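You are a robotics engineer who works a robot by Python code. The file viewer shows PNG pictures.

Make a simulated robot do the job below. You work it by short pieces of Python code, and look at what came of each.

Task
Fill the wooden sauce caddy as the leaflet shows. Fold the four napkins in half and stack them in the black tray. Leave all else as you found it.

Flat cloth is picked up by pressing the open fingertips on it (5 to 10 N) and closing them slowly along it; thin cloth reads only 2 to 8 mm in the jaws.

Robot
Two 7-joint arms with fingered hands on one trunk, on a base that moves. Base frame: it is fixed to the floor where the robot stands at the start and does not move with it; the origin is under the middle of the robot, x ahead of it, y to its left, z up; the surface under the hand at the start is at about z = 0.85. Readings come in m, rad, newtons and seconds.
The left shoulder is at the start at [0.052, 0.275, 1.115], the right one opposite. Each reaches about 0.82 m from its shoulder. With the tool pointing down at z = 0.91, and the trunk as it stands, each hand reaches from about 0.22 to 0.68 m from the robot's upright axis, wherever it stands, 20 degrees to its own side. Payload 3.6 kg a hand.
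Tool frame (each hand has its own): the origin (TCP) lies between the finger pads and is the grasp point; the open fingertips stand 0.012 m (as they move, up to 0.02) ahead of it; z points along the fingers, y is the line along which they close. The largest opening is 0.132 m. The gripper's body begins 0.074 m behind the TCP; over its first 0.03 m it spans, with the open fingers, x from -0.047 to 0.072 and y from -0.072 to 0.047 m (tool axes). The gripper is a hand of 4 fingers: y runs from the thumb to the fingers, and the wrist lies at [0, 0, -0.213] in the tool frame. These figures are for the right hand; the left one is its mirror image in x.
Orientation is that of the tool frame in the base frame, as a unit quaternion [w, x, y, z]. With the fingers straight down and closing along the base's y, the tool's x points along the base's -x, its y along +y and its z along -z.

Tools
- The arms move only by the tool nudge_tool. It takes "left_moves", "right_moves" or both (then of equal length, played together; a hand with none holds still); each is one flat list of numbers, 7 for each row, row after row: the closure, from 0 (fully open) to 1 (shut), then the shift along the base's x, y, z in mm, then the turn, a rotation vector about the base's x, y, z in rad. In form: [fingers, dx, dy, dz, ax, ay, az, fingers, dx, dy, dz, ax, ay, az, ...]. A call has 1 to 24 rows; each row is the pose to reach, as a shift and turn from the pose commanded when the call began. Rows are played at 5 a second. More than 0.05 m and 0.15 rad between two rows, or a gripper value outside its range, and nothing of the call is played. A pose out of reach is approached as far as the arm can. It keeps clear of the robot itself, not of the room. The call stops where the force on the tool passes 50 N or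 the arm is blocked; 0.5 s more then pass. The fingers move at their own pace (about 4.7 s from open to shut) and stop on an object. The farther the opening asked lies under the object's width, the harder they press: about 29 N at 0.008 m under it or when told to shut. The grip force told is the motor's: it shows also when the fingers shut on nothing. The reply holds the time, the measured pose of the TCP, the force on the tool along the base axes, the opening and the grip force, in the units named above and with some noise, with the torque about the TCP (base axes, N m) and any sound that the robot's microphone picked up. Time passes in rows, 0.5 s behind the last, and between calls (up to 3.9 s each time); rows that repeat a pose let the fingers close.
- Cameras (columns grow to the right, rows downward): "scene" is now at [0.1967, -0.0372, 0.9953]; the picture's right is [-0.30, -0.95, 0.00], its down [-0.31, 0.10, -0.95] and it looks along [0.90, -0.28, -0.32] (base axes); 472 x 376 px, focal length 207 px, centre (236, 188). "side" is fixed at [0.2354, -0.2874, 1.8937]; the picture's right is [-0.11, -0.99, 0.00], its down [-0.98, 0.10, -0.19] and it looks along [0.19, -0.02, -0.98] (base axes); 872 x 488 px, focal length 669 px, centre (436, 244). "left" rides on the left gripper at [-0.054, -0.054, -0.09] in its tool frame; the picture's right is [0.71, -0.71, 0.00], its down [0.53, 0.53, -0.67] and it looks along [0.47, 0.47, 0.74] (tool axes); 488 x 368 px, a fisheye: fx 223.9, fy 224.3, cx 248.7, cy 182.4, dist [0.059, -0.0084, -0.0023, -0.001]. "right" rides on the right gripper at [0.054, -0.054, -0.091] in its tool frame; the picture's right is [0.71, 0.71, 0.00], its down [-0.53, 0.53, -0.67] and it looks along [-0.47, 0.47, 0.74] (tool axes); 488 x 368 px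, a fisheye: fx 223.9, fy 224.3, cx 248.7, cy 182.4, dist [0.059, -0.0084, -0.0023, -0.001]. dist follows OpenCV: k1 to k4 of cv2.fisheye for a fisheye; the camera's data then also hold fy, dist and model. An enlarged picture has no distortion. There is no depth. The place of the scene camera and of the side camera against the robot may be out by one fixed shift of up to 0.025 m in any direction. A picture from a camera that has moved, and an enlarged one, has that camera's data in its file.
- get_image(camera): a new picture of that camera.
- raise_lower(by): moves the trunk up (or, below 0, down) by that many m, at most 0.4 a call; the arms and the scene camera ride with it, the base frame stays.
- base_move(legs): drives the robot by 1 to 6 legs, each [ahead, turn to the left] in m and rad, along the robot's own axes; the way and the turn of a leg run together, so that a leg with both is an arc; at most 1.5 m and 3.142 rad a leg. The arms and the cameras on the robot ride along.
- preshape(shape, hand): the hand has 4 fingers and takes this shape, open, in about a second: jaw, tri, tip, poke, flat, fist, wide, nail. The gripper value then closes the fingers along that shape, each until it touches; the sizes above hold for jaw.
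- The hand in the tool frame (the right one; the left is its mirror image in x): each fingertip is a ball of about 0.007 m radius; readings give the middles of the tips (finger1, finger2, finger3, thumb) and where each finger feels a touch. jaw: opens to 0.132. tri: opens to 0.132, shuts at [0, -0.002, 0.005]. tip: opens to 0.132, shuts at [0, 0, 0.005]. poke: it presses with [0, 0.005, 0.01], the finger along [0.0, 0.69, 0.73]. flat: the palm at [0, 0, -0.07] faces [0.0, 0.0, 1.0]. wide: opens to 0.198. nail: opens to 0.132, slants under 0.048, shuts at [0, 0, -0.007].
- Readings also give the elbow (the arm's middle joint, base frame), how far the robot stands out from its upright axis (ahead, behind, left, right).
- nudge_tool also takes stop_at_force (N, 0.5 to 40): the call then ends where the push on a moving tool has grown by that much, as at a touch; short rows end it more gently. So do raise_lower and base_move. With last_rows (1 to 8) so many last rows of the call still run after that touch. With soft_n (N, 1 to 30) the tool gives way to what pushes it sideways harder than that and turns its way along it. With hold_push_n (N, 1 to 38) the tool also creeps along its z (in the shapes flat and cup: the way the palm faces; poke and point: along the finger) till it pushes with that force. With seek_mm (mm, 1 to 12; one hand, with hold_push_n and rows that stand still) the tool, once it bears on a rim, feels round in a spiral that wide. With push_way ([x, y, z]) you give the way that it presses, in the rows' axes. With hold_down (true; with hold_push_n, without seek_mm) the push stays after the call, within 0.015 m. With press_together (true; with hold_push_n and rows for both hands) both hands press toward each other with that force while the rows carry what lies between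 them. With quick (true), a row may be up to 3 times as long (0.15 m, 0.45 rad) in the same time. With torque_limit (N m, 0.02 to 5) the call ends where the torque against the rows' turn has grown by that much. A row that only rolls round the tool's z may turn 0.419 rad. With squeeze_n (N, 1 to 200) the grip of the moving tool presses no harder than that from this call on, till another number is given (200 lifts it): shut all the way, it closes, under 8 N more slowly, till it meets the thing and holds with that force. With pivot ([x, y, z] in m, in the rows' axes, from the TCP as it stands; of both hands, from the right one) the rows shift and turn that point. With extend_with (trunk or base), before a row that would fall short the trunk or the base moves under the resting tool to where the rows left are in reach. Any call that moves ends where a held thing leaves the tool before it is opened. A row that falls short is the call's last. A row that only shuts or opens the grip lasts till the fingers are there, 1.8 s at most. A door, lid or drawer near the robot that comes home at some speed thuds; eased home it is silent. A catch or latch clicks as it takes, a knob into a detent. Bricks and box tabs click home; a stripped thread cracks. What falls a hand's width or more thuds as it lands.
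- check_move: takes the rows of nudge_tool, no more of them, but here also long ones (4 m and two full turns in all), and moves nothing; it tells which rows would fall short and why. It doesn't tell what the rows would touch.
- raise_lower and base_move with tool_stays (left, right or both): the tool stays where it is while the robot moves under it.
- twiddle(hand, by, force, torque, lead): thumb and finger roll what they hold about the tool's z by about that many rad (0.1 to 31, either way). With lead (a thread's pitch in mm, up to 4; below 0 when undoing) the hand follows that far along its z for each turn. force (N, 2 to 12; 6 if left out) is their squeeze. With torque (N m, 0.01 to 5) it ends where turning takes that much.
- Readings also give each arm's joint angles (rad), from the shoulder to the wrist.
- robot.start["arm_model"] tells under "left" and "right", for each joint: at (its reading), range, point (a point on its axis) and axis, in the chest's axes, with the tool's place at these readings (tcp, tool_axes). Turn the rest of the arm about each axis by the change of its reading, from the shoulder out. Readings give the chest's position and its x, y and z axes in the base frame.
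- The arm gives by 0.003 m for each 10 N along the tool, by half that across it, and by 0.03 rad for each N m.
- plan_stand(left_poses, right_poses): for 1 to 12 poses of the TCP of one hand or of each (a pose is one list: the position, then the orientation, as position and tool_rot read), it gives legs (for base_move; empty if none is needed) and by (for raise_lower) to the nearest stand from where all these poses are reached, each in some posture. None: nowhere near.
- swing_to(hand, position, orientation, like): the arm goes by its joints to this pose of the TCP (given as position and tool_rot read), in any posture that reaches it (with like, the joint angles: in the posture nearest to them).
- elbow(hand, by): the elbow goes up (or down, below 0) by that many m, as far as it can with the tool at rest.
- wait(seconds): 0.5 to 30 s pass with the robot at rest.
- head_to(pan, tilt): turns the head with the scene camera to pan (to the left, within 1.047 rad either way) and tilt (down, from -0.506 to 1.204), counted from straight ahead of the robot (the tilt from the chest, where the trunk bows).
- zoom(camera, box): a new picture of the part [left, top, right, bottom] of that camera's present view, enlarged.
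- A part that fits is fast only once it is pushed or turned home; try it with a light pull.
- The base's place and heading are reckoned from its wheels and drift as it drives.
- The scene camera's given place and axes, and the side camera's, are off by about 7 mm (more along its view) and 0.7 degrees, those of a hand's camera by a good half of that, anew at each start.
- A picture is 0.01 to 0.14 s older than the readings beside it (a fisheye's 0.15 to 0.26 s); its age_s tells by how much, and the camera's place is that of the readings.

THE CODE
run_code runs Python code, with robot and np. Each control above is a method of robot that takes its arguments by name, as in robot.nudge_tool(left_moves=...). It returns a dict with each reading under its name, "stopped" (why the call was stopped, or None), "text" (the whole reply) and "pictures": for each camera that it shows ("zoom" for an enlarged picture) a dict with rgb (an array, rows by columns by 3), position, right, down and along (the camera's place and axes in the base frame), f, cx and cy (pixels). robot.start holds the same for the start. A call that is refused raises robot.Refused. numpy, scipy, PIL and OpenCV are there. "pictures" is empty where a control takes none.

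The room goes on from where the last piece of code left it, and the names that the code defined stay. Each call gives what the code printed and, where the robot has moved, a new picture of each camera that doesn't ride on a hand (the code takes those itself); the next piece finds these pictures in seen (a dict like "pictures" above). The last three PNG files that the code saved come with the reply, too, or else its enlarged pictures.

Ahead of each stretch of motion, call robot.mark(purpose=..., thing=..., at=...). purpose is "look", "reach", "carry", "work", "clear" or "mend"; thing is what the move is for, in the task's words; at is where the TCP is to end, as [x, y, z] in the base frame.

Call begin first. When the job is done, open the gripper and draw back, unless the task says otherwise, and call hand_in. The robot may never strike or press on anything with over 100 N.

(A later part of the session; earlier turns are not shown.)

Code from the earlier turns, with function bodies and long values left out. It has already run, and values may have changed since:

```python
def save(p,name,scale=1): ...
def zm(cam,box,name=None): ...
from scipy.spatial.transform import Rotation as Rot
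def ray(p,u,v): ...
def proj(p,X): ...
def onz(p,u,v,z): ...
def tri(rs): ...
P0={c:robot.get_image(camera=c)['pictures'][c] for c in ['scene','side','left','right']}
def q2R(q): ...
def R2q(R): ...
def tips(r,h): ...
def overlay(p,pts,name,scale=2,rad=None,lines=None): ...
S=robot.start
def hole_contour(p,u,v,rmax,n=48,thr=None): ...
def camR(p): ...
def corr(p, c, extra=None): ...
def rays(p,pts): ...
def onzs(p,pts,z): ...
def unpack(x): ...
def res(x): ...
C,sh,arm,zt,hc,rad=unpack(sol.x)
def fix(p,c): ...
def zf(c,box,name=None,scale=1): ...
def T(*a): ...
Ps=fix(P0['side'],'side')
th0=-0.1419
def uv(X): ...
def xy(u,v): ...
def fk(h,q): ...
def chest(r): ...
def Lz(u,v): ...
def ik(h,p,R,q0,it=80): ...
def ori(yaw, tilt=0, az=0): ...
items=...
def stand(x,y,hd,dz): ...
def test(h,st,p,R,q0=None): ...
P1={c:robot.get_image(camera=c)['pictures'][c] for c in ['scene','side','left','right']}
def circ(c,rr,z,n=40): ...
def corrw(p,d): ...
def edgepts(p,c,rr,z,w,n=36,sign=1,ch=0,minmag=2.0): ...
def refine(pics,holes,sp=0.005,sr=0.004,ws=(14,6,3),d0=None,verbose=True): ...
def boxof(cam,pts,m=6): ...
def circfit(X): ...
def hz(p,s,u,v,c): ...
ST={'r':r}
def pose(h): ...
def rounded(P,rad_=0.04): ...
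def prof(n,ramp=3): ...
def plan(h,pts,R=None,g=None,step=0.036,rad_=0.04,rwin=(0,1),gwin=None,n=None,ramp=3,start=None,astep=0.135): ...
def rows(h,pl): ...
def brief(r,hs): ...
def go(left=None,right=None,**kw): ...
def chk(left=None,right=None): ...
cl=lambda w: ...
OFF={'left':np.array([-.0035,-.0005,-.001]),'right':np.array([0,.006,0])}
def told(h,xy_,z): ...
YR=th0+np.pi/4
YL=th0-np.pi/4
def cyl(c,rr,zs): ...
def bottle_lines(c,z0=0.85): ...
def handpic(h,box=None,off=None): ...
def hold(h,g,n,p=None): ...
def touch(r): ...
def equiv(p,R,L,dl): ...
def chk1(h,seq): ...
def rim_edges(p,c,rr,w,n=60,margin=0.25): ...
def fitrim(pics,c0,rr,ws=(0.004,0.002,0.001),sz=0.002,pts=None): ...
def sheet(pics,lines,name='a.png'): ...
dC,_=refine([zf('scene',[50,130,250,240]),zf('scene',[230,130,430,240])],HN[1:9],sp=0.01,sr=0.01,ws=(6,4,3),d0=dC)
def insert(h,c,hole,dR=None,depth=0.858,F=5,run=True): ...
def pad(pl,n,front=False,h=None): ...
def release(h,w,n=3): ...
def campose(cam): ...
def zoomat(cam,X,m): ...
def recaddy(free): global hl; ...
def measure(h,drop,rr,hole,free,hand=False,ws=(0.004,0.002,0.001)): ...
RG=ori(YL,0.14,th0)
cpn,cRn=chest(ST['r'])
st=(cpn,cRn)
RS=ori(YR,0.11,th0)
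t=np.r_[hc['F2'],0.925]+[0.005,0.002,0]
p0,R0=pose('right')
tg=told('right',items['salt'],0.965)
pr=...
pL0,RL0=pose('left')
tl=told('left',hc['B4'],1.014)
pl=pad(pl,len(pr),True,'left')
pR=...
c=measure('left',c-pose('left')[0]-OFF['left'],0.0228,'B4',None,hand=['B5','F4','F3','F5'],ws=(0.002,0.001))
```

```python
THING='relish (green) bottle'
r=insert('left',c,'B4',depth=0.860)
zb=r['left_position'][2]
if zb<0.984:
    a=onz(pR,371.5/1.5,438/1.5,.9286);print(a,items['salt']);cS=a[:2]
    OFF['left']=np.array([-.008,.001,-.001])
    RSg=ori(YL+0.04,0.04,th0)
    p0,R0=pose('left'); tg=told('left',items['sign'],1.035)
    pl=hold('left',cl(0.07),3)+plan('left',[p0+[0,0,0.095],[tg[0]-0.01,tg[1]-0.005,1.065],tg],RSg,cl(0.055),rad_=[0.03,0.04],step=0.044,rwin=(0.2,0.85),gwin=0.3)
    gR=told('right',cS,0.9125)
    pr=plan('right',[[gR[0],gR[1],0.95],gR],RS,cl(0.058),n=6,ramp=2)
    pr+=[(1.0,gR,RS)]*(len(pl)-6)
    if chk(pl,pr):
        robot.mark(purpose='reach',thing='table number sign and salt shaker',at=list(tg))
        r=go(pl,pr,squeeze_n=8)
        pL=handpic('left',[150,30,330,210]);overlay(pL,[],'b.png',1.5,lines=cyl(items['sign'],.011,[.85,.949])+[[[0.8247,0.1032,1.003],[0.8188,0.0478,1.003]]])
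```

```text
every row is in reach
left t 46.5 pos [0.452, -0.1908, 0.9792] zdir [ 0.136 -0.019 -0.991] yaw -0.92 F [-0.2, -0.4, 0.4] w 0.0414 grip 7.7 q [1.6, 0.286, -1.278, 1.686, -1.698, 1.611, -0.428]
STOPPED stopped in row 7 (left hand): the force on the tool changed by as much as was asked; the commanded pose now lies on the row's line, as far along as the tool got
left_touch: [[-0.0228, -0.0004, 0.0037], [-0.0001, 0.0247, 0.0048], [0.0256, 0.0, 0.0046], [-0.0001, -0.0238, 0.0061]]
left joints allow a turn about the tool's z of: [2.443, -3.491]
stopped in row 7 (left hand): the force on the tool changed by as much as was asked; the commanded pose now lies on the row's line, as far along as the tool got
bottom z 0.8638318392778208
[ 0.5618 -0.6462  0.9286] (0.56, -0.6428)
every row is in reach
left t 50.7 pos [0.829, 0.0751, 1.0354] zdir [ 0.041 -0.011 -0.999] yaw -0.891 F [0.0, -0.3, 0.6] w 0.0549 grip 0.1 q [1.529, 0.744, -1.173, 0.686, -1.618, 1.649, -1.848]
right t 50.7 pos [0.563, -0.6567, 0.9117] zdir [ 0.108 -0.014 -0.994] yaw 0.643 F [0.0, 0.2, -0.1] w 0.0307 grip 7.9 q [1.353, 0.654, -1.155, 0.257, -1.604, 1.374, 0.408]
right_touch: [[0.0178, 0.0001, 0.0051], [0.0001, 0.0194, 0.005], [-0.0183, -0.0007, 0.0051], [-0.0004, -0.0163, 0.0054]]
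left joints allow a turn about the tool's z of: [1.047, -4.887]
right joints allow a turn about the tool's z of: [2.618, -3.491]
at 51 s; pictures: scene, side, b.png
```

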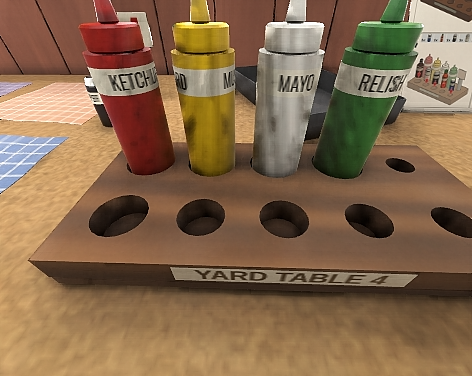

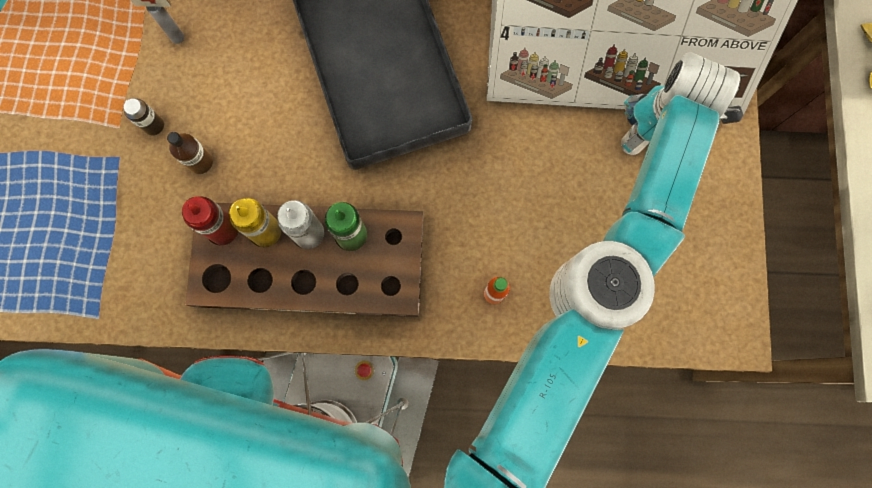

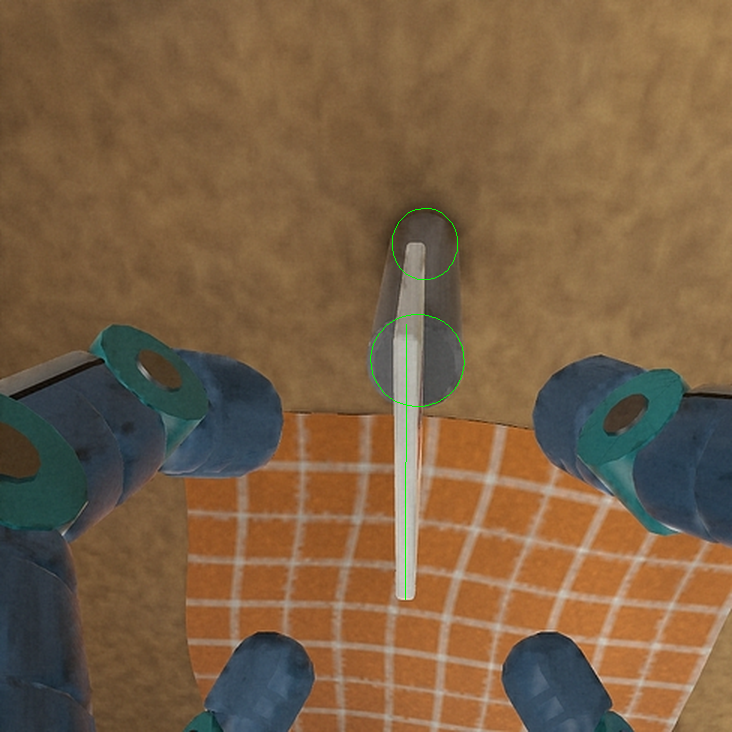

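```python
gL=told('left',np.array(items['sign'])+[0.0004,0],0.9425)
pl=plan('left',[[gL[0],gL[1],1.0],gL],RSg,cl(0.045),n=6,ramp=2,gwin=0.7)+[(1.0,gL,RSg)]*4
if chk(pl):
    robot.mark(purpose='reach',thing='table number sign',at=list(gL))
    r=go(pl,squeeze_n=8)
    if 0.014<r['left_gripper_width']<0.026 and not r['stopped']:
        OFF['left']=np.array([-.001,.001,0]); tl=told('left',hc['B5'],0.992); pL0,_=pose('left')
        pl=plan('left',[[pL0[0]-0.004,pL0[1],1.015],[tl[0]+0.07,tl[1]-0.005,1.015],[tl[0],tl[1],1.012],tl],ori(YL,0.04,th0-0.04),1.0,rad_=[0.04,0.06,0.02],step=0.042,rwin=(0.15,0.8))
        if chk(pl):
            robot.mark(purpose='carry',thing='table number sign',at=list(tl))
            r=go(pl)
            c=measure('left',0.0925,0.011,'B5',None,hand=['F4','F3','F5'],ws=(0.005,0.002,0.001))
```

```text
every row is in reach
left t 54.4 pos [0.8295, 0.0742, 0.9431] zdir [ 0.042  0.    -0.999] yaw -0.882 F [0.2, -0.1, 0.5] w 0.019 grip 8.1 q [1.393, 0.698, -1.201, 0.695, -1.646, 1.499, -1.829]
left_touch: [[-0.01, 0.0005, 0.0043], [0.0012, 0.0135, 0.0051], [0.013, 0.0006, 0.0049], [0.0014, -0.0097, 0.0052]]
right_touch: [[0.0171, -0.0007, 0.0057], [0.0001, 0.0192, 0.0048], [-0.0179, -0.0001, 0.0059], [0.0003, -0.016, 0.0049]]
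left joints allow a turn about the tool's z of: [1.047, -4.887]
every row is in reach
left t 58.3 pos [0.4421, -0.2548, 0.9928] zdir [ 0.037 -0.007 -0.999] yaw -0.927 F [-0.1, -0.4, -0.1] w 0.0186 grip 7.7 q [1.653, 0.094, -1.216, 1.325, -1.625, 1.621, -0.592]
left_touch: [[-0.0106, 0.0011, 0.0054], [0.0012, 0.0139, 0.0051], [0.0132, 0.0008, 0.0057], [0.0002, -0.0093, 0.0058]]
right_touch: [[0.0174, -0.0006, 0.0047], [-0.0005, 0.0186, 0.0052], [-0.0181, 0.0001, 0.0051], [-0.0007, -0.0154, 0.0062]]
left joints allow a turn about the tool's z of: [2.269, -3.665]
fit [ 1.4504  0.2904 -0.1521] [ 0.0004 -0.0004  0.0003] n 56 med 0.11497579614637295
rim [ 0.4413 -0.2531  0.8996] n [24, 22, 17] med mm 0.35
guess [ 0.4411 -0.2538  0.9003] to hole [ 0.0003 -0.0004]
at 58 s; pictures: scene, side, a.png
```

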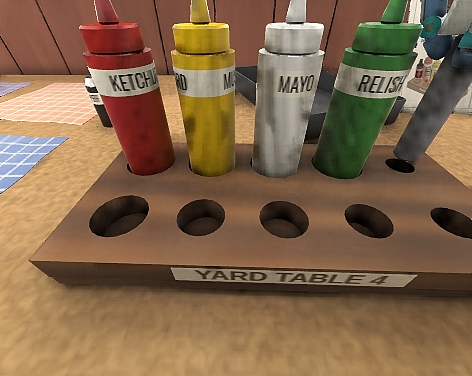

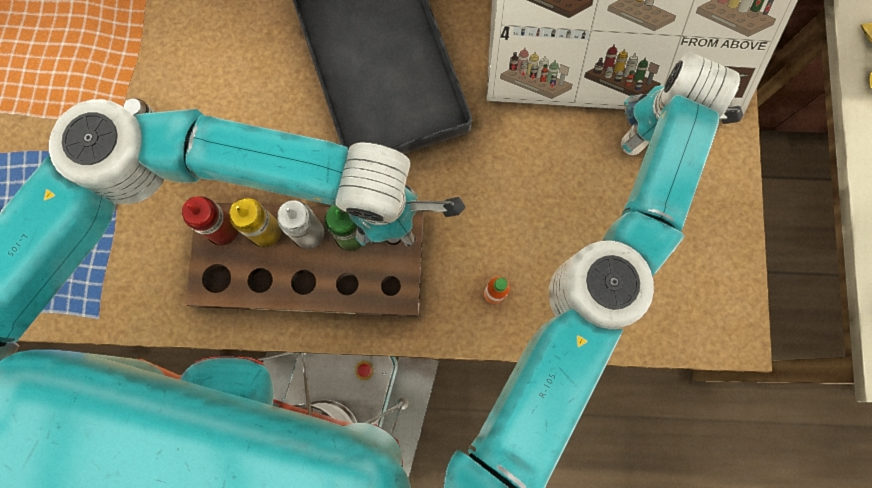

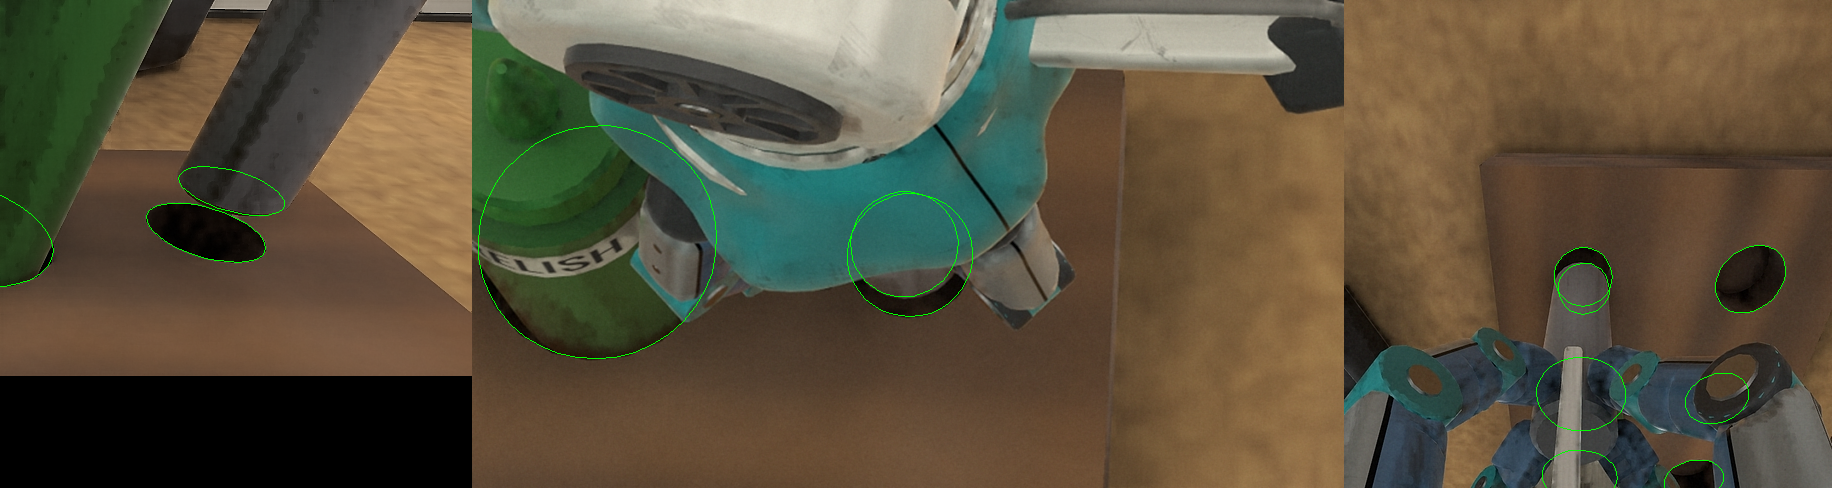

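```python
THING='table number sign'
r=insert('left',c,'B5',depth=0.860,F=4)
OFF['left']=np.array([-.007,.001,-.001])
azb=-0.37
for t in (0.45,0.5,0.55,0.6):
    RB=ori(azb-np.pi/4,t,azb); tg=told('left',items['blue'],0.907); zd=RB.apply([0,0,1])
    print(t,chk1('left',[(pose('left')[0]+[0,0,.1],pose('left')[1]),(tg-zd*0.06+[0,0,0.02],RB),(tg+[-0.005,0,0.04],RB),(tg,RB)]))
for dy in (0,-0.4,-0.8,-1.34):
    RB=Rot.from_rotvec([0,0,dy])*ori(azb-np.pi/4,0.55,azb); t=np.r_[hc['F5'],0.921]
    print(dy,chk1('left',[(pose('left')[0]+[0,0,.1],pose('left')[1]),(t+[0,0,0.15],RB),(t+[0,0,0.05],RB),(t,RB)]))
```

```text
every row is in reach
left t 60.7 pos [0.4419, -0.2547, 0.9573] zdir [ 0.037 -0.007 -0.999] yaw -0.927 F [-0.2, -0.2, 0.6] w 0.0186 grip 7.9 q [1.6, 0.079, -1.269, 1.321, -1.667, 1.567, -0.593]
STOPPED stopped in row 7 (left hand): the force on the tool changed by as much as was asked; the commanded pose now lies on the row's line, as far along as the tool got
left_touch: [[-0.0108, 0.0018, 0.0056], [0.0014, 0.0146, 0.005], [0.0133, 0.0011, 0.0046], [0.0009, -0.0102, 0.0049]]
right_touch: [[0.0168, -0.0001, 0.005], [-0.0003, 0.0193, 0.0054], [-0.018, -0.0005, 0.0052], [-0.0001, -0.0162, 0.0046]]
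left joints allow a turn about the tool's z of: [2.269, -3.665]
stopped in row 7 (left hand): the force on the tool changed by as much as was asked; the commanded pose now lies on the row's line, as far along as the tool got
bottom z 0.8640751935297233
0.45 left hand would fall short: row 4 (row 4: the arm is stretched; short by 0.031 m and 0.0 rad; the last pose is in reach with the trunk moved by -0.05 
0.5 every row is in reach
0.55 every row is in reach
0.6 every row is in reach
0 left hand would fall short: row 2, 3 (row 2: the arm would meet the robot's body; short by 0.008 m and 0.07 rad; another posture of the arm reaches th
-0.4 every row is in reach
-0.8 every row is in reach
-1.34 every row is in reach
at 61 s; pictures: scene, side
```

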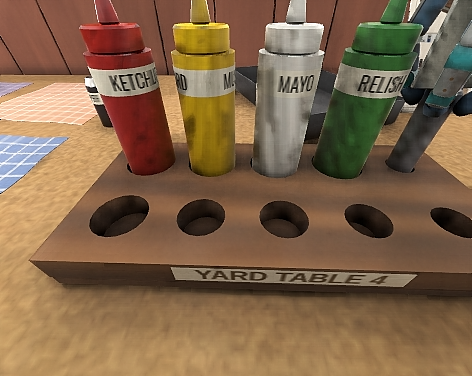

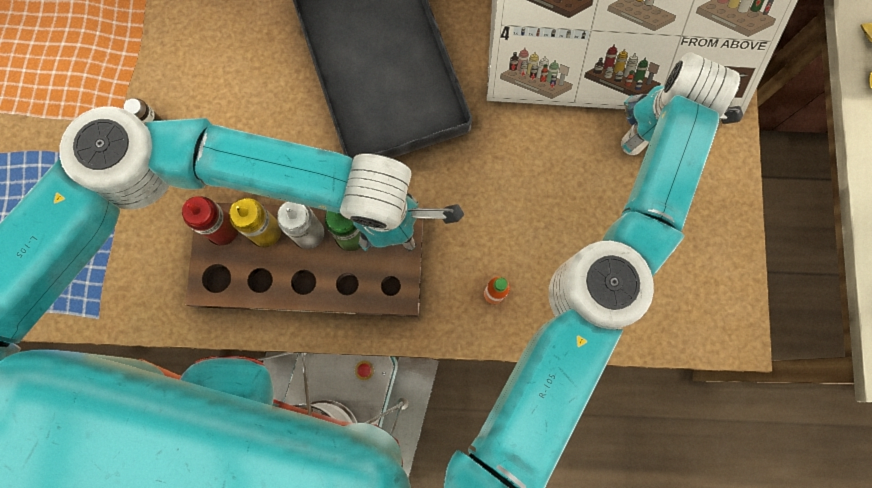

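```python
RB=ori(azb-np.pi/4,0.52,azb); zd=RB.apply([0,0,1]); tb=told('left',items['blue'],0.907)
p0,R0=pose('left')
pl=hold('left',cl(0.052),3)+plan('left',[p0+[0,0,0.112],tb-zd*0.12+[0,0,0.04],tb-zd*0.04+[0,0,0.008]],RB,cl(0.058),rad_=[0.025,0.07],step=0.04,rwin=(0.25,0.9),gwin=0.3,n=20)
OFF['right']=np.array([-.0065,.001,0])
pR0,RR0=pose('right'); ts=told('right',hc['F2'],0.961)
w1=np.r_[xy(0.385,-0.30),1.055]; w2=np.r_[xy(0.385,-0.03),0.985]
pr=plan('right',[pR0+[-0.015,0.01,0.075],[0.47,-0.54,1.05],w1,w2,ts],RS,1.0,rad_=[0.04,0.06,0.08,0.03],n=len(pl))
print(len(pl),max(np.linalg.norm(pr[i+1][1]-pr[i][1]) for i in range(len(pr)-1)),max(np.linalg.norm(pl[i+1][1]-pl[i][1]) for i in range(len(pl)-1)))
for a,b in zip(pl,pr): print(a[1],b[1],round(np.linalg.norm((a[1]-b[1])[:2]),3))
chk(pl,pr)
```

```text
23 0.03735043557383858 0.03840949974499736
[ 0.4419 -0.2547  0.9573] [ 0.5607 -0.6551  0.9222] 0.418
[ 0.4419 -0.2547  0.9573] [ 0.5566 -0.6523  0.9429] 0.414
[ 0.4419 -0.2547  0.9573] [ 0.5483 -0.645   0.9728] 0.405
[ 0.4419 -0.2547  0.9683] [ 0.5319 -0.6247  0.999 ] 0.381
[ 0.4419 -0.2547  0.9902] [ 0.5122 -0.5978  1.0157] 0.35
[ 0.4419 -0.2547  1.0231] [ 0.4922 -0.5703  1.0313] 0.32
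[ 0.4457 -0.2524  1.0607] [ 0.4715 -0.5416  1.0429] 0.29
[ 0.4766 -0.2338  1.0678] [ 0.4503 -0.5116  1.0496] 0.279
[ 0.5094 -0.214   1.0665] [ 0.4289 -0.481   1.0516] 0.279
[ 0.5423 -0.1942  1.0651] [ 0.4076 -0.4504  1.0524] 0.289
[ 0.5752 -0.1743  1.0637] [ 0.3863 -0.4197  1.0532] 0.31
[ 0.6081 -0.1545  1.0623] [ 0.3672 -0.3877  1.0529] 0.335
[ 0.6409 -0.1347  1.0609] [ 0.354  -0.3529  1.0501] 0.36
[ 0.6738 -0.1149  1.0596] [ 0.348  -0.3166  1.0444] 0.383
[ 0.7067 -0.0951  1.0582] [ 0.3491 -0.2802  1.0363] 0.403
[ 0.7396 -0.0753  1.0568] [ 0.354  -0.2444  1.027 ] 0.421
[ 0.7724 -0.0554  1.0554] [ 0.3591 -0.2086  1.0176] 0.441
[ 0.8054 -0.036   1.0528] [ 0.3642 -0.1728  1.0082] 0.462
[ 0.8377 -0.021   1.0393] [ 0.3693 -0.137   0.9988] 0.482
[ 0.8628 -0.0159  1.0112] [ 0.375  -0.1014  0.9891] 0.495
[ 0.8763 -0.0185  0.9814] [ 0.3856 -0.074   0.9768] 0.494
[ 0.8837 -0.0214  0.9609] [ 0.3962 -0.0586  0.9664] 0.489
[ 0.8875 -0.0228  0.9507] [ 0.4017 -0.0513  0.961 ] 0.487
every row is in reach
at 61 s; pictures: scene, side
```

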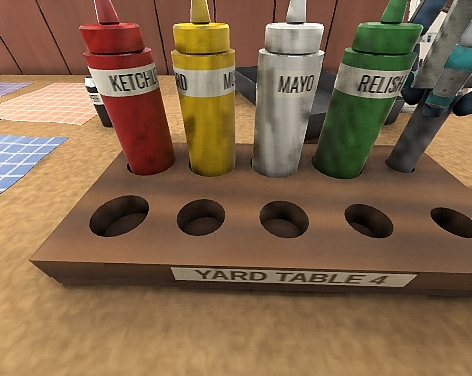

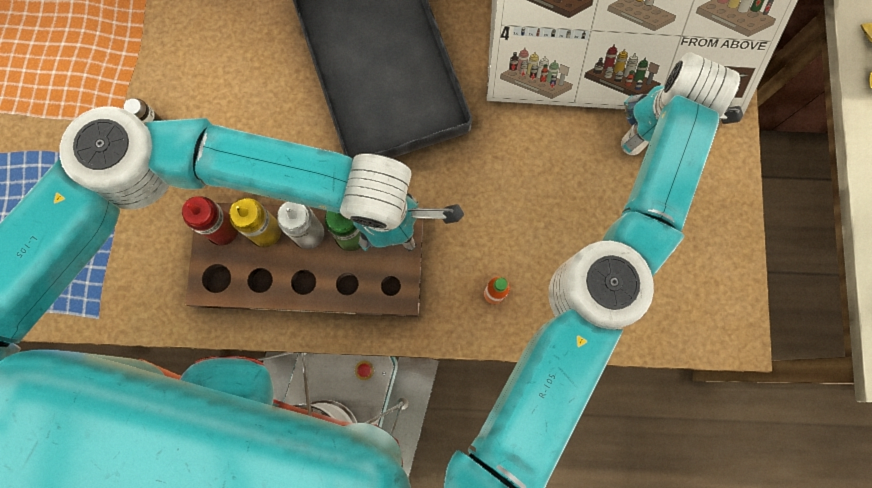

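```python
robot.mark(purpose='carry',thing='salt shaker',at=list(ts))
r=go(pl,pr)
c=measure('right',0.062,0.017,'F2',None,hand=['F1','F3'],ws=(0.005,0.002,0.001))
pL=handpic('left',[160,60,340,240]);overlay(pL,[],'b.png',1.5,lines=cyl(items['blue'],.013,[.85,.923]))
```

```text
left t 65.9 pos [0.8883, -0.0228, 0.9496] zdir [ 0.467 -0.182 -0.865] yaw -1.084 F [-0.5, -0.2, 0.1] w 0.0581 grip 0.1 q [1.377, 0.634, -1.223, 0.812, -1.88, 1.026, -1.852]
right t 65.9 pos [0.4017, -0.0508, 0.9614] zdir [ 0.113 -0.017 -0.993] yaw 0.641 F [0.0, -0.1, -0.9] w 0.031 grip 8.3 q [1.62, 0.182, -1.323, 1.883, -1.709, 1.55, 2.583]
right_touch: [[0.0173, -0.0002, 0.005], [0.0, 0.0188, 0.0054], [-0.0177, -0.0009, 0.0049], [-0.0004, -0.0155, 0.0046]]
left joints allow a turn about the tool's z of: [1.047, -5.061]
right joints allow a turn about the tool's z of: [0.349, -5.585]
heard: thud
fit [ 2.3921 -2.1303  4.5473] [ 0.0009 -0.0002 -0.0023] n 48 med 0.3686070701768973
rim [ 0.4001 -0.0495  0.8971] n [21, 13, 21] med mm 0.26
guess [ 0.3952 -0.0498  0.8994] to hole [-0.0049 -0.0008]
at 66 s; pictures: scene, side, a.png, b.png
```

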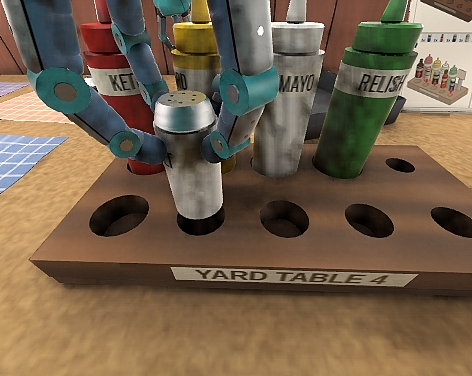

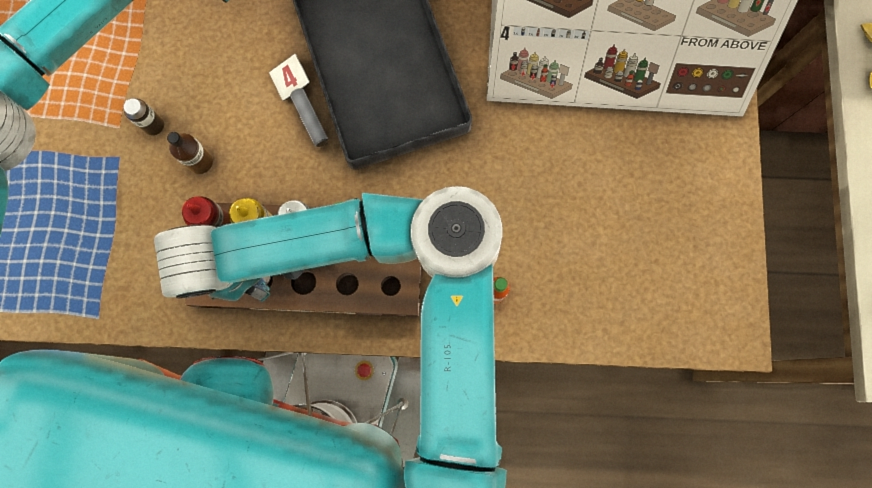

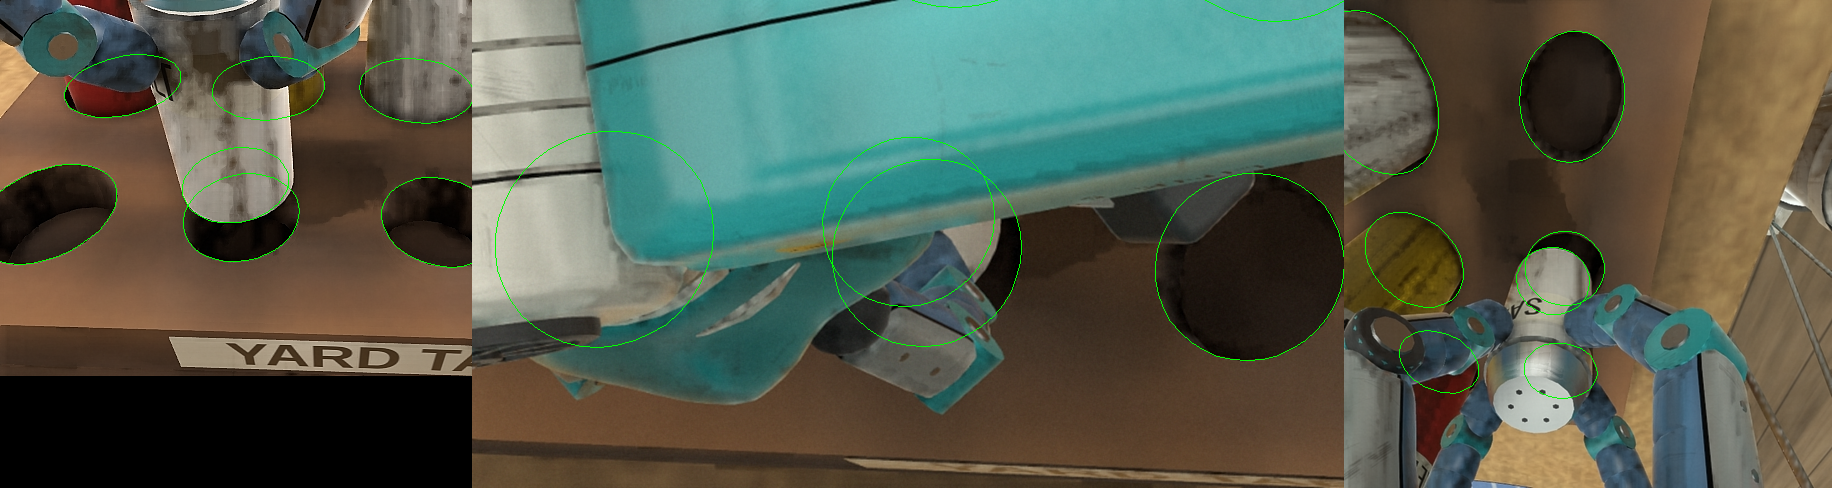

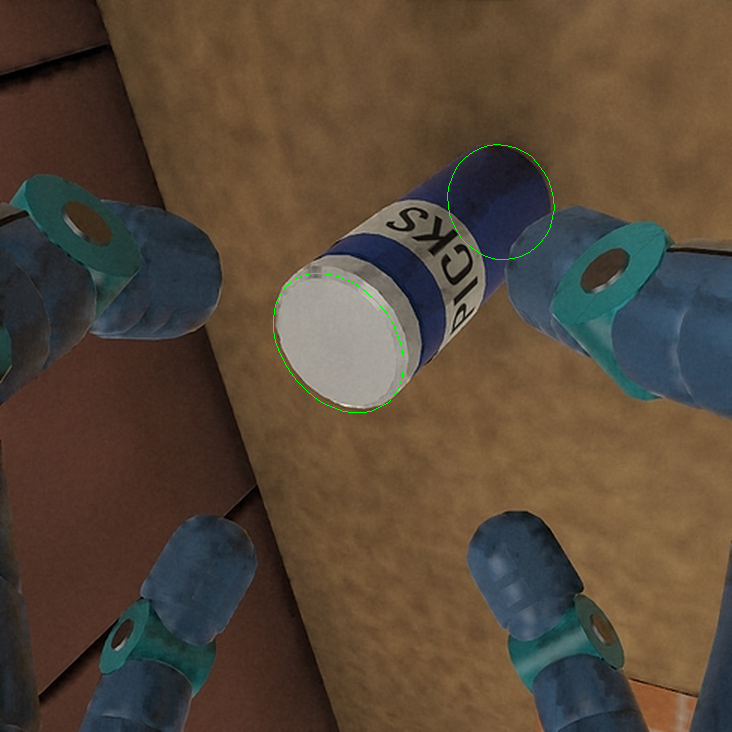

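```python
cSalt=c.copy(); pSalt=pose('right')[0].copy()
print(onz(pL,341/1.5,342/1.5,.923))
ZS1=zf('side',[240,35,400,185],'a.png',1.5)
print({k:v for k,v in ZS1.items() if k!='rgb'})
pL2=handpic('left'); save(pL2,'b.png',2)
save(zf('scene',[60,0,472,250]),'c.png',2)
```

```text
[ 0.8977 -0.0298  0.923 ]
{'position': array([ 0.2292, -0.2969,  1.872 ]), 'right': array([-0.0983, -0.9952, -0.0005]), 'down': array([-0.976 ,  0.0965, -0.1951]), 'along': array([ 0.1942, -0.0187, -0.9808]), 'f': 2176.7, 'cx': 813.4, 'cy': 679.9, 'age_s': 0.038}
at 66 s; pictures: a.png, b.png, c.png
```

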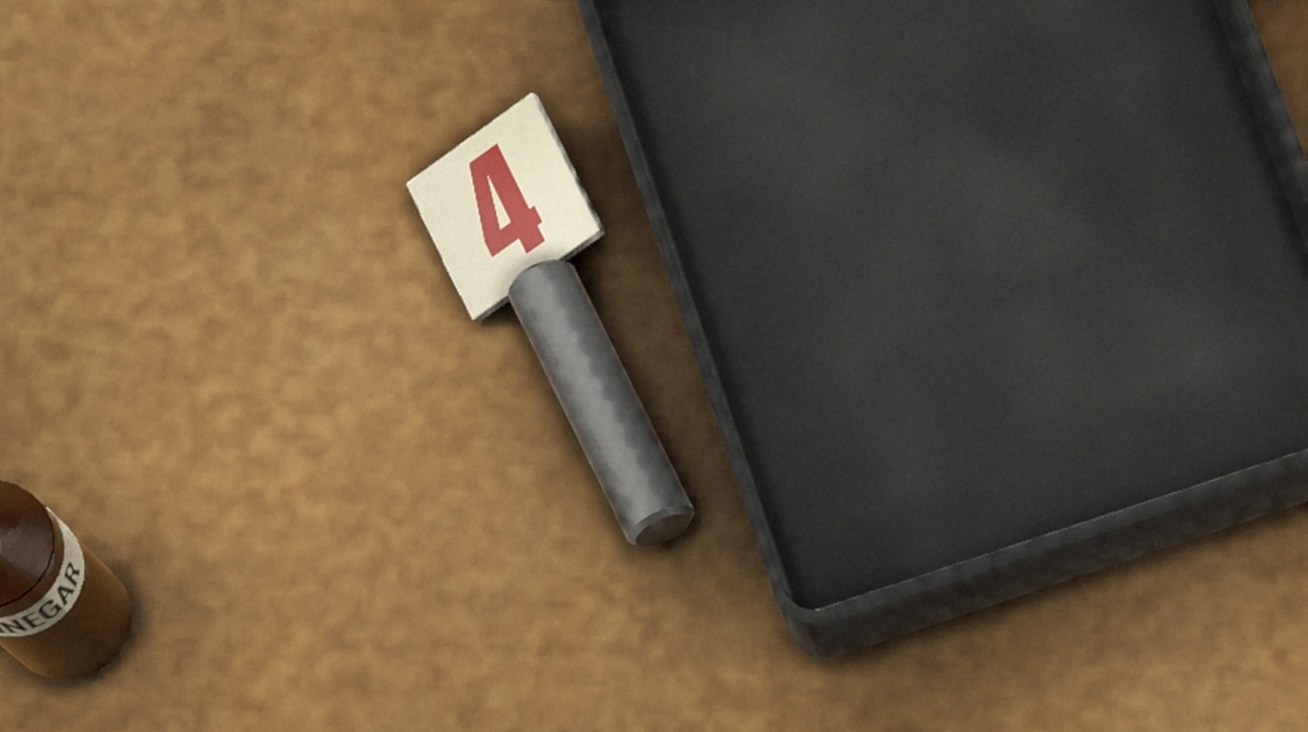

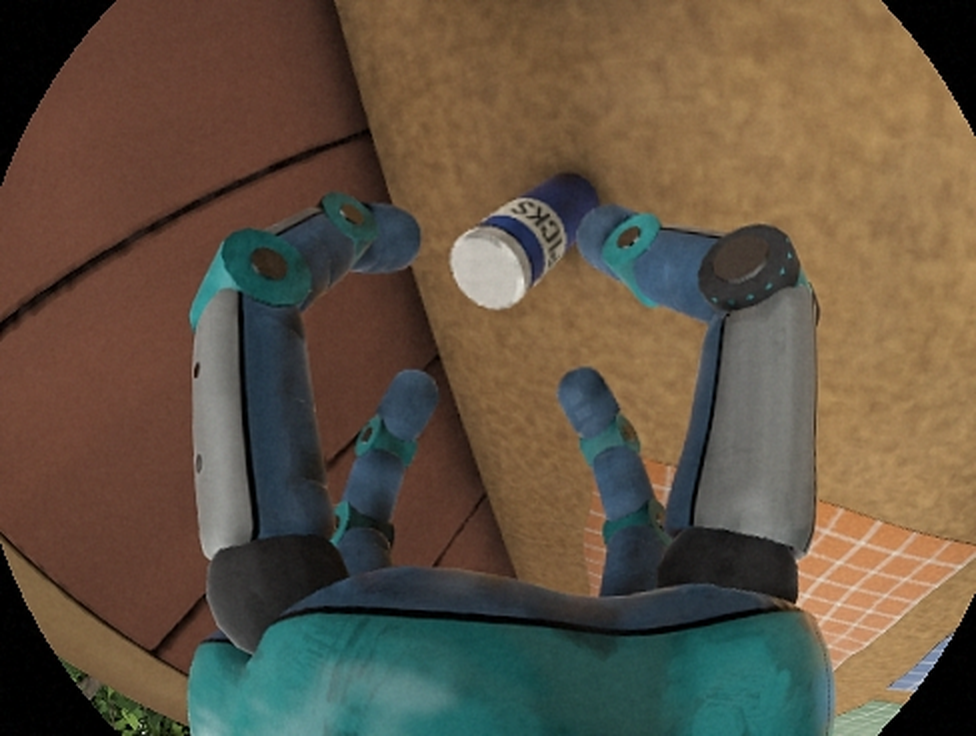

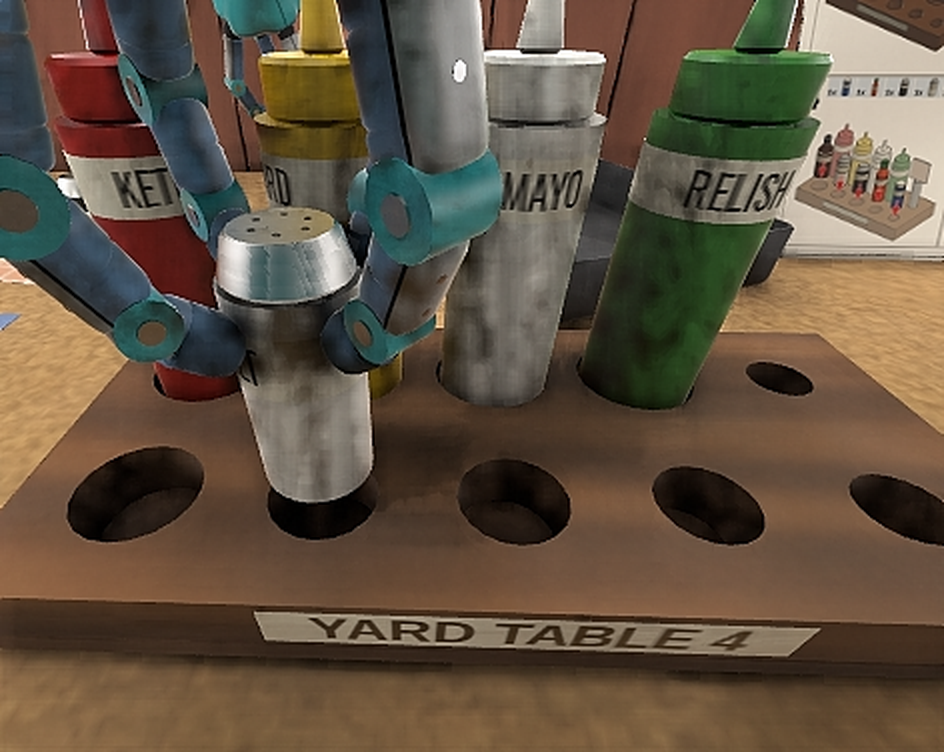

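```python
dC1=np.array([-.0064,.0017,.0003,-.001,.0007,-.0003]); PC1=corrw(fix(P1['scene'],'scene'),dC1)
print('tray corner top',T((ZS1,1.5,808,612),(PC1,2,535,212)))
print('tray corner R',T((Ps,1,470,121),(PC1,2,719,178)))
zr=0.888
f=lambda u,v,z: onz(ZS1,u/1.5,v/1.5,z)
w0,w1=f(795,600,zr),f(592,0,zr); print('wall top',w0,w1)
b0=f(665,526,.861); b1=f(541,277,.861); print('post',b0,b1,np.linalg.norm(b1-b0))
A_=(b1-b0)/np.linalg.norm(b1-b0); print('az',np.arctan2(A_[1],A_[0]), 'wall az',np.arctan2(*(w1-w0)[1::-1]))
wd=(w1-w0)/np.linalg.norm(w1-w0); wn=np.array([-wd[1],wd[0],0])
print('dist to wall',(b0-w0)@wn,(b1-w0)@wn)
for zl,zr_ in [(0.853,0.872),(0.852,0.874),(0.862,0.862)]:
    a,b,c_,d=f(474,321,zl),f(604,231,zr_),f(407,184,zl),f(534,94,zr_)
    print(a,b,np.linalg.norm(a-b),np.linalg.norm(c_-a),(b-a)@(c_-a)/np.linalg.norm(a-b)/np.linalg.norm(c_-a),(b-a)@A_, (a+b)/2,(c_+d)/2)
```

```text
tray corner top (array([ 0.5681, -0.1961,  0.8917]), array([4.1, 4.1]))
tray corner R (array([ 0.6115, -0.3869,  0.893 ]), array([0.4, 0.4]))
wall top [ 0.5716 -0.1956  0.888 ] [ 0.7834 -0.1444  0.888 ]
post [ 0.6104 -0.1525  0.861 ] [ 0.7008 -0.1174  0.861 ] 0.0970628878638043
az 0.3706546007140529 wall az 0.23706536083204152
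dist to wall 0.03276129008046999 0.04568931484222619
[ 0.6911 -0.0929  0.853 ] [ 0.7098 -0.1408  0.872 ] 0.0548335609391995 0.054788544554810054 0.001983889384512949 -1.72322029713922e-05 [ 0.7005 -0.1169  0.8625] [ 0.7514 -0.097   0.8625]
[ 0.6916 -0.0927  0.852 ] [ 0.7088 -0.1411  0.874 ] 0.05593273480222346 0.05484230957193338 -0.024943039947141803 -0.0015210680178837064 [ 0.7002 -0.1169  0.863 ] [ 0.7511 -0.097   0.863 ]
[ 0.6871 -0.0947  0.862 ] [ 0.7146 -0.1393  0.862 ] 0.05238519340175932 0.05430465940069949 0.18341478050815987 0.009482027154660632 [ 0.7008 -0.117   0.862 ] [ 0.7518 -0.0971  0.862 ]
at 66 s; pictures: none, as the robot has not moved
```

```python
def tool_ray(p,h,u,v,r=None,off=None):
    r=r or ST['r']; o,d=ray(p,u,v); R=q2R(r[h+'_tool_rot']); return R.inv().apply(o-(OFF[h] if off is None else off)-np.array(r[h+'_position'])),R.inv().apply(d)
def pin(p,h,u,v,ax,val,**k):
    o,d=tool_ray(p,h,u,v,**k); return o+d*(val-o[ax])/d[ax]
# left hand now (opening 0.058): thumb's pins, seen on its -x side
for nm,(u,v),t in [('DIP',(630,236),-0.0075),('PIP',(742,263),-0.0095)]:
    print('0.058',nm,pin(pL2,'left',u/2,v/2,0,t))
PL0=fix(P0['left'],'left')
for nm,(u,v),t in [('DIP',(745,151),-0.0075),('PIP',(765,249),-0.0095)]:
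    print('0.132',nm,pin(PL0,'left',u/2,v/2,0,t,r=S,off=np.zeros(3)))
pR3=handpic('right'); save(pR3,'a.png',2)
pc3=corrw(zf('scene',[0,0,300,200]),dC); save(pc3,'b.png',2)
print(ST['r']['right_fingertips'],ST['r']['left_fingertips'])
```

```text
0.058 DIP [-0.0075 -0.0425 -0.0124]
0.058 PIP [-0.0095 -0.0546 -0.0394]
0.132 DIP [-0.0075 -0.0688 -0.0128]
0.132 PIP [-0.0095 -0.058  -0.0397]
[[0.022, 0.0001, 0.0049], [-0.0003, 0.0241, 0.0047], [-0.0234, 0.0001, 0.0051], [0.0002, -0.0216, 0.0046]] [[-0.0353, 0.0004, 0.0044], [-0.0004, 0.0369, 0.005], [0.0347, 0.0, 0.0044], [-0.0008, -0.0364, 0.004]]
at 66 s; pictures: a.png, b.png
```

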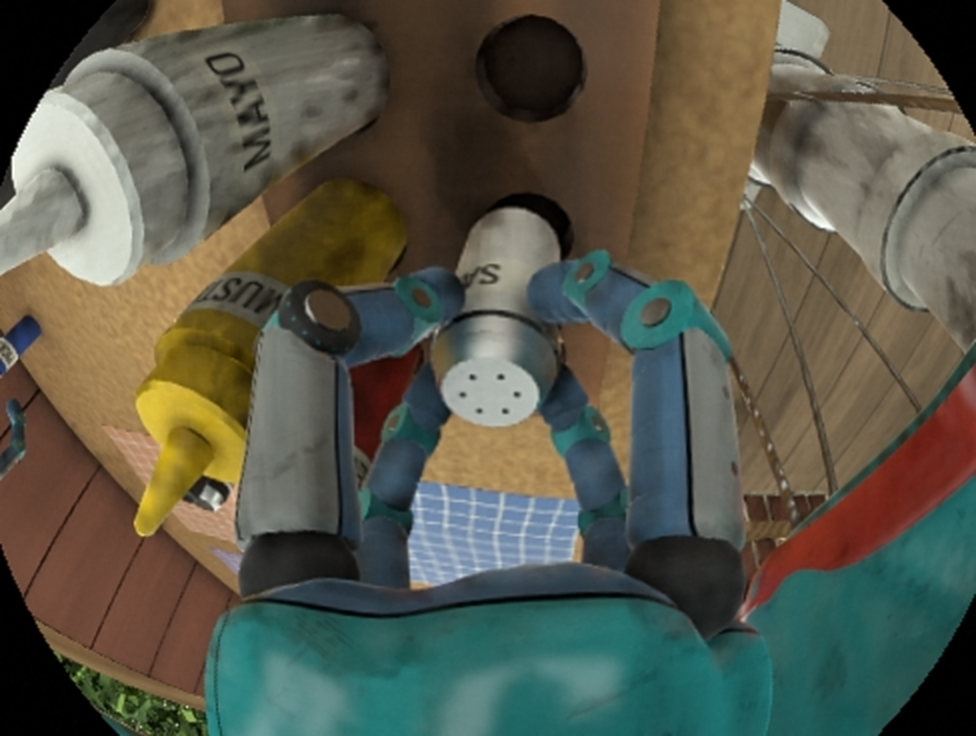

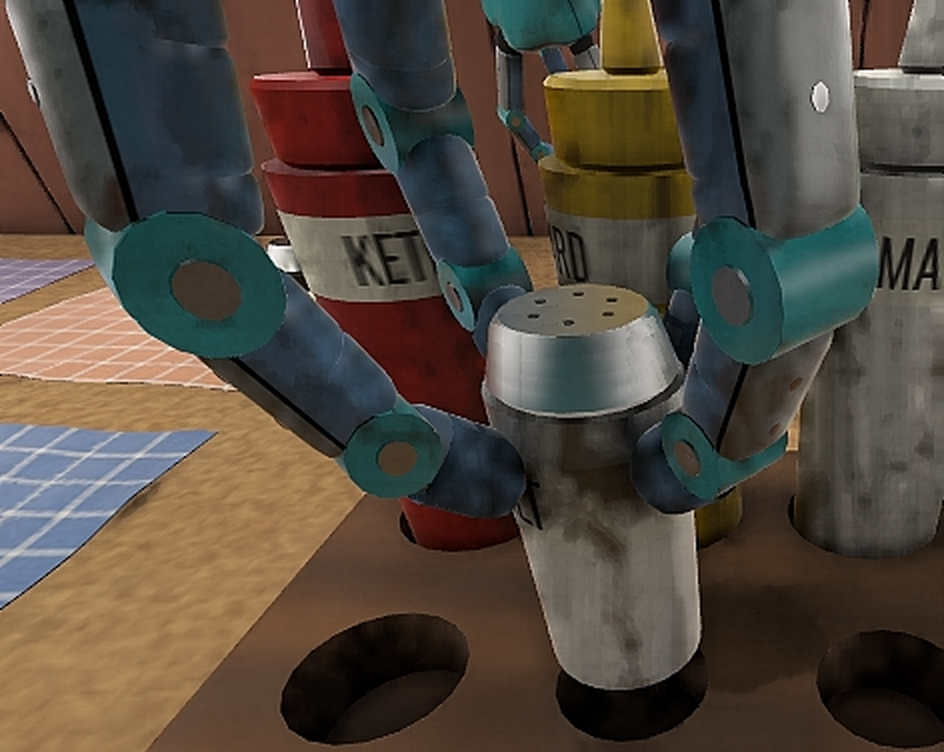

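```python
ez=np.array([0,0,1.]); Aaz=0.371; a_=np.array([np.cos(Aaz),np.sin(Aaz),0]); l_=np.cross(ez,a_)
roll=0.35; n_=ez*np.cos(roll)+l_*np.sin(roll)
Rsign=Rot.from_matrix(np.stack([n_,np.cross(a_,n_),a_],1))   # x: card's face, z: post up
sb=np.array([0.6104,-0.1525,0.861])
beta,alpha=0.17,0.07
Rpick=Rot.from_rotvec(-a_*beta)*Rot.from_rotvec(l_*alpha)*ori(Aaz-np.pi/4)
print('tool z',Rpick.apply([0,0,1]),'cam',Rpick.apply([-.054,-.054,-.09]))
gp=sb+a_*0.074+[0,0,0.002]-Rpick.apply([0,0,0.005])
Rrel=Rsign.inv()*Rpick; prel=Rsign.inv().apply(gp-sb)
def signpose(bottom,yaw=0,lean=0):
    uu=np.array([np.cos(th0+yaw),np.sin(th0+yaw),0]); R=Rot.from_matrix(np.stack([-uu,np.cross(ez,-uu),ez],1))
    R=Rot.from_rotvec(np.cross(ez,uu)*lean)*R
    return np.array(bottom)+R.apply(prel),R*Rrel
pI,RI=signpose(np.r_[hc['B5'],0.866],0,0.08); print(pI,RI.apply([0,0,1]),uv(pI-RI.apply([0,0,.213])))
cpn,cRn=chest(ST['r']); bx,by,bh=ST['r']['robot x, y, heading']
cl_=Rot.from_rotvec([0,0,-bh]).apply(cpn-[bx,by,0]); cRl=Rot.from_rotvec([0,0,-bh])*cRn
def stand2(L,dl):
    nx=bx+L*np.cos(bh+dl/2);ny=by+L*np.sin(bh+dl/2);Rz=Rot.from_rotvec([0,0,bh+dl]); return (Rz.apply(cl_)+[nx,ny,0],Rz*cRl),(nx,ny,bh+dl)
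rng=np.random.default_rng(0)
for L,dl in [(-0.08,-0.3),(-0.12,-0.3),(-0.10,-0.5),(-0.15,-0.4),(-0.15,0)]:
    st,b=stand2(L,dl); print(L,dl,uv(b[:2]))
    sols=[]
    for k in range(25):
        q0=np.array(S['left_joint angles'])+rng.normal(0,0.7,7)
        q,e,er=test('left',st,pI,RI,q0)
        if e<0.001 and er<0.01:
            el=st[1].apply(fk('left',q)[2][3])+st[0]; sols.append((el[2],uv(el),q))
    sols.sort(key=lambda s:s[0])
    for s in sols[::max(1,len(sols)//5)]: print('   ',round(s[0],3),s[1],s[2].round(2))
    pe,Re=equiv(pI,RI,L,dl); print('   ',robot.check_move(left_moves=rows('left',[(1,pe+[0,0,.05],Re),(1,pe,Re)]))['text'].split('\n')[0])
```

```text
tool z [-0.004  -0.1826 -0.9832] cam [ 0.0276 -0.0537  0.1014]
[ 0.4406 -0.2549  0.9407] [ 0.9882  0.0392 -0.1482] [ 0.2651 -0.2281]
-0.08 -0.3 [0.0414 0.0263]
    0.936 [0.2671 0.0593] [ 0.59 -0.35 -0.82  1.22  1.88  1.81 -0.99]
    1.168 [ 0.3568 -0.036 ] [ 1.74 -0.2  -2.07  1.23 -2.12  1.96  0.18]
    1.168 [ 0.3568 -0.036 ] [ 1.74 -0.2  -2.07  1.23 -2.12  1.96  0.18]
    1.177 [ 0.3481 -0.0408] [ 1.79 -0.23 -2.12  1.23 -2.05  1.91  0.21]
    1.203 [ 0.3042 -0.0575] [ 1.97 -0.35 -2.33  1.22 -1.75  1.71  0.28]
    1.203 [ 0.3042 -0.0575] [ 1.97 -0.35 -2.33  1.22 -1.75  1.71  0.28]
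    left hand would fall short: row 1, 2 (row 1: the arm would meet the robot's body; short by 0.025 m and 0.07 rad; the last pose is in reach with the trunk moved by -0.3 m; with extend_with the robot looks for a place from which the rows are in reach)
-0.12 -0.3 [0.0041 0.0407]
    0.952 [0.2465 0.0602] [ 0.69 -0.35 -0.72  1.09 -1.22 -1.73  2.2 ]
    1.141 [ 0.3418 -0.0055] [ 1.61 -0.14 -1.96  1.11 -2.38  1.96  0.  ]
    1.141 [ 0.3416 -0.0056] [ 1.61 -0.14 -1.96  1.11 -2.38  1.96  0.  ]
    1.171 [ 0.3161 -0.0234] [ 1.76 -0.22 -2.17  1.1  -2.08  1.82  0.12]
    1.18 [ 0.3024 -0.0302] [ 1.82 -0.26 -2.26  1.1  -1.96  1.75  0.15]
    1.193 [ 0.2729 -0.0413] [ 1.93 -0.35 -2.42  1.09 -1.74  1.62  0.19]
    left hand would fall short: row 1, 2 (row 1: the arm would meet the robot's body; short by 0.007 m and 0.035 rad; the last pose is in reach with the trunk moved by -0.25 m; with extend_with the robot looks for a place from which the rows are in reach)
-0.1 -0.5 [0.0268 0.0426]
    0.917 [0.2423 0.0553] [ 0.44 -0.35 -0.56  1.35  1.64  1.71 -1.08]
    1.188 [ 0.3694 -0.0663] [ 1.76 -0.04 -2.16  1.37 -1.96  1.96  0.33]
    1.188 [ 0.3694 -0.0663] [ 1.76 -0.04 -2.16  1.37 -1.96  1.96  0.33]
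    1.19 [ 0.3677 -0.067 ] [ 1.77 -0.05 -2.17  1.37 -1.95  1.95  0.33]
    1.21 [ 0.3353 -0.0786] [ 1.88 -0.14 -2.31  1.36 -1.76  1.8   0.38]
    1.226 [ 0.2804 -0.0893] [ 2.03 -0.3  -2.52  1.36 -1.5   1.57  0.39]
    every row is in reach
-0.15 -0.4 [-0.0211  0.0584]
    0.949 [0.2249 0.0577] [ 0.66 -0.35 -0.52  1.09  1.79  1.65 -0.97]
    1.14 [ 0.3409 -0.0045] [ 1.58 -0.03 -1.96  1.11 -2.4   1.96 -0.  ]
    1.15 [ 0.3346 -0.0101] [ 1.62 -0.05 -2.02  1.11 -2.3   1.92  0.04]
    1.159 [ 0.3273 -0.0155] [ 1.67 -0.08 -2.09  1.11 -2.21  1.88  0.07]
    1.184 [ 0.2953 -0.0326] [ 1.8  -0.18 -2.32  1.1  -1.92  1.72  0.16]
    every row is in reach
-0.15 0 [-0.0304  0.0299]
    left hand would fall short: row 1, 2 (row 1: the arm would meet the robot's body; short by 0.058 m and 0.14 rad; no clear posture reaches the last pose from here; it does with the tool turned by [-0.07, 0.367, -0.367] rad about the base axes; with extend_with the robot looks for a place from which the rows are in reach)
at 66 s; pictures: scene, side
```

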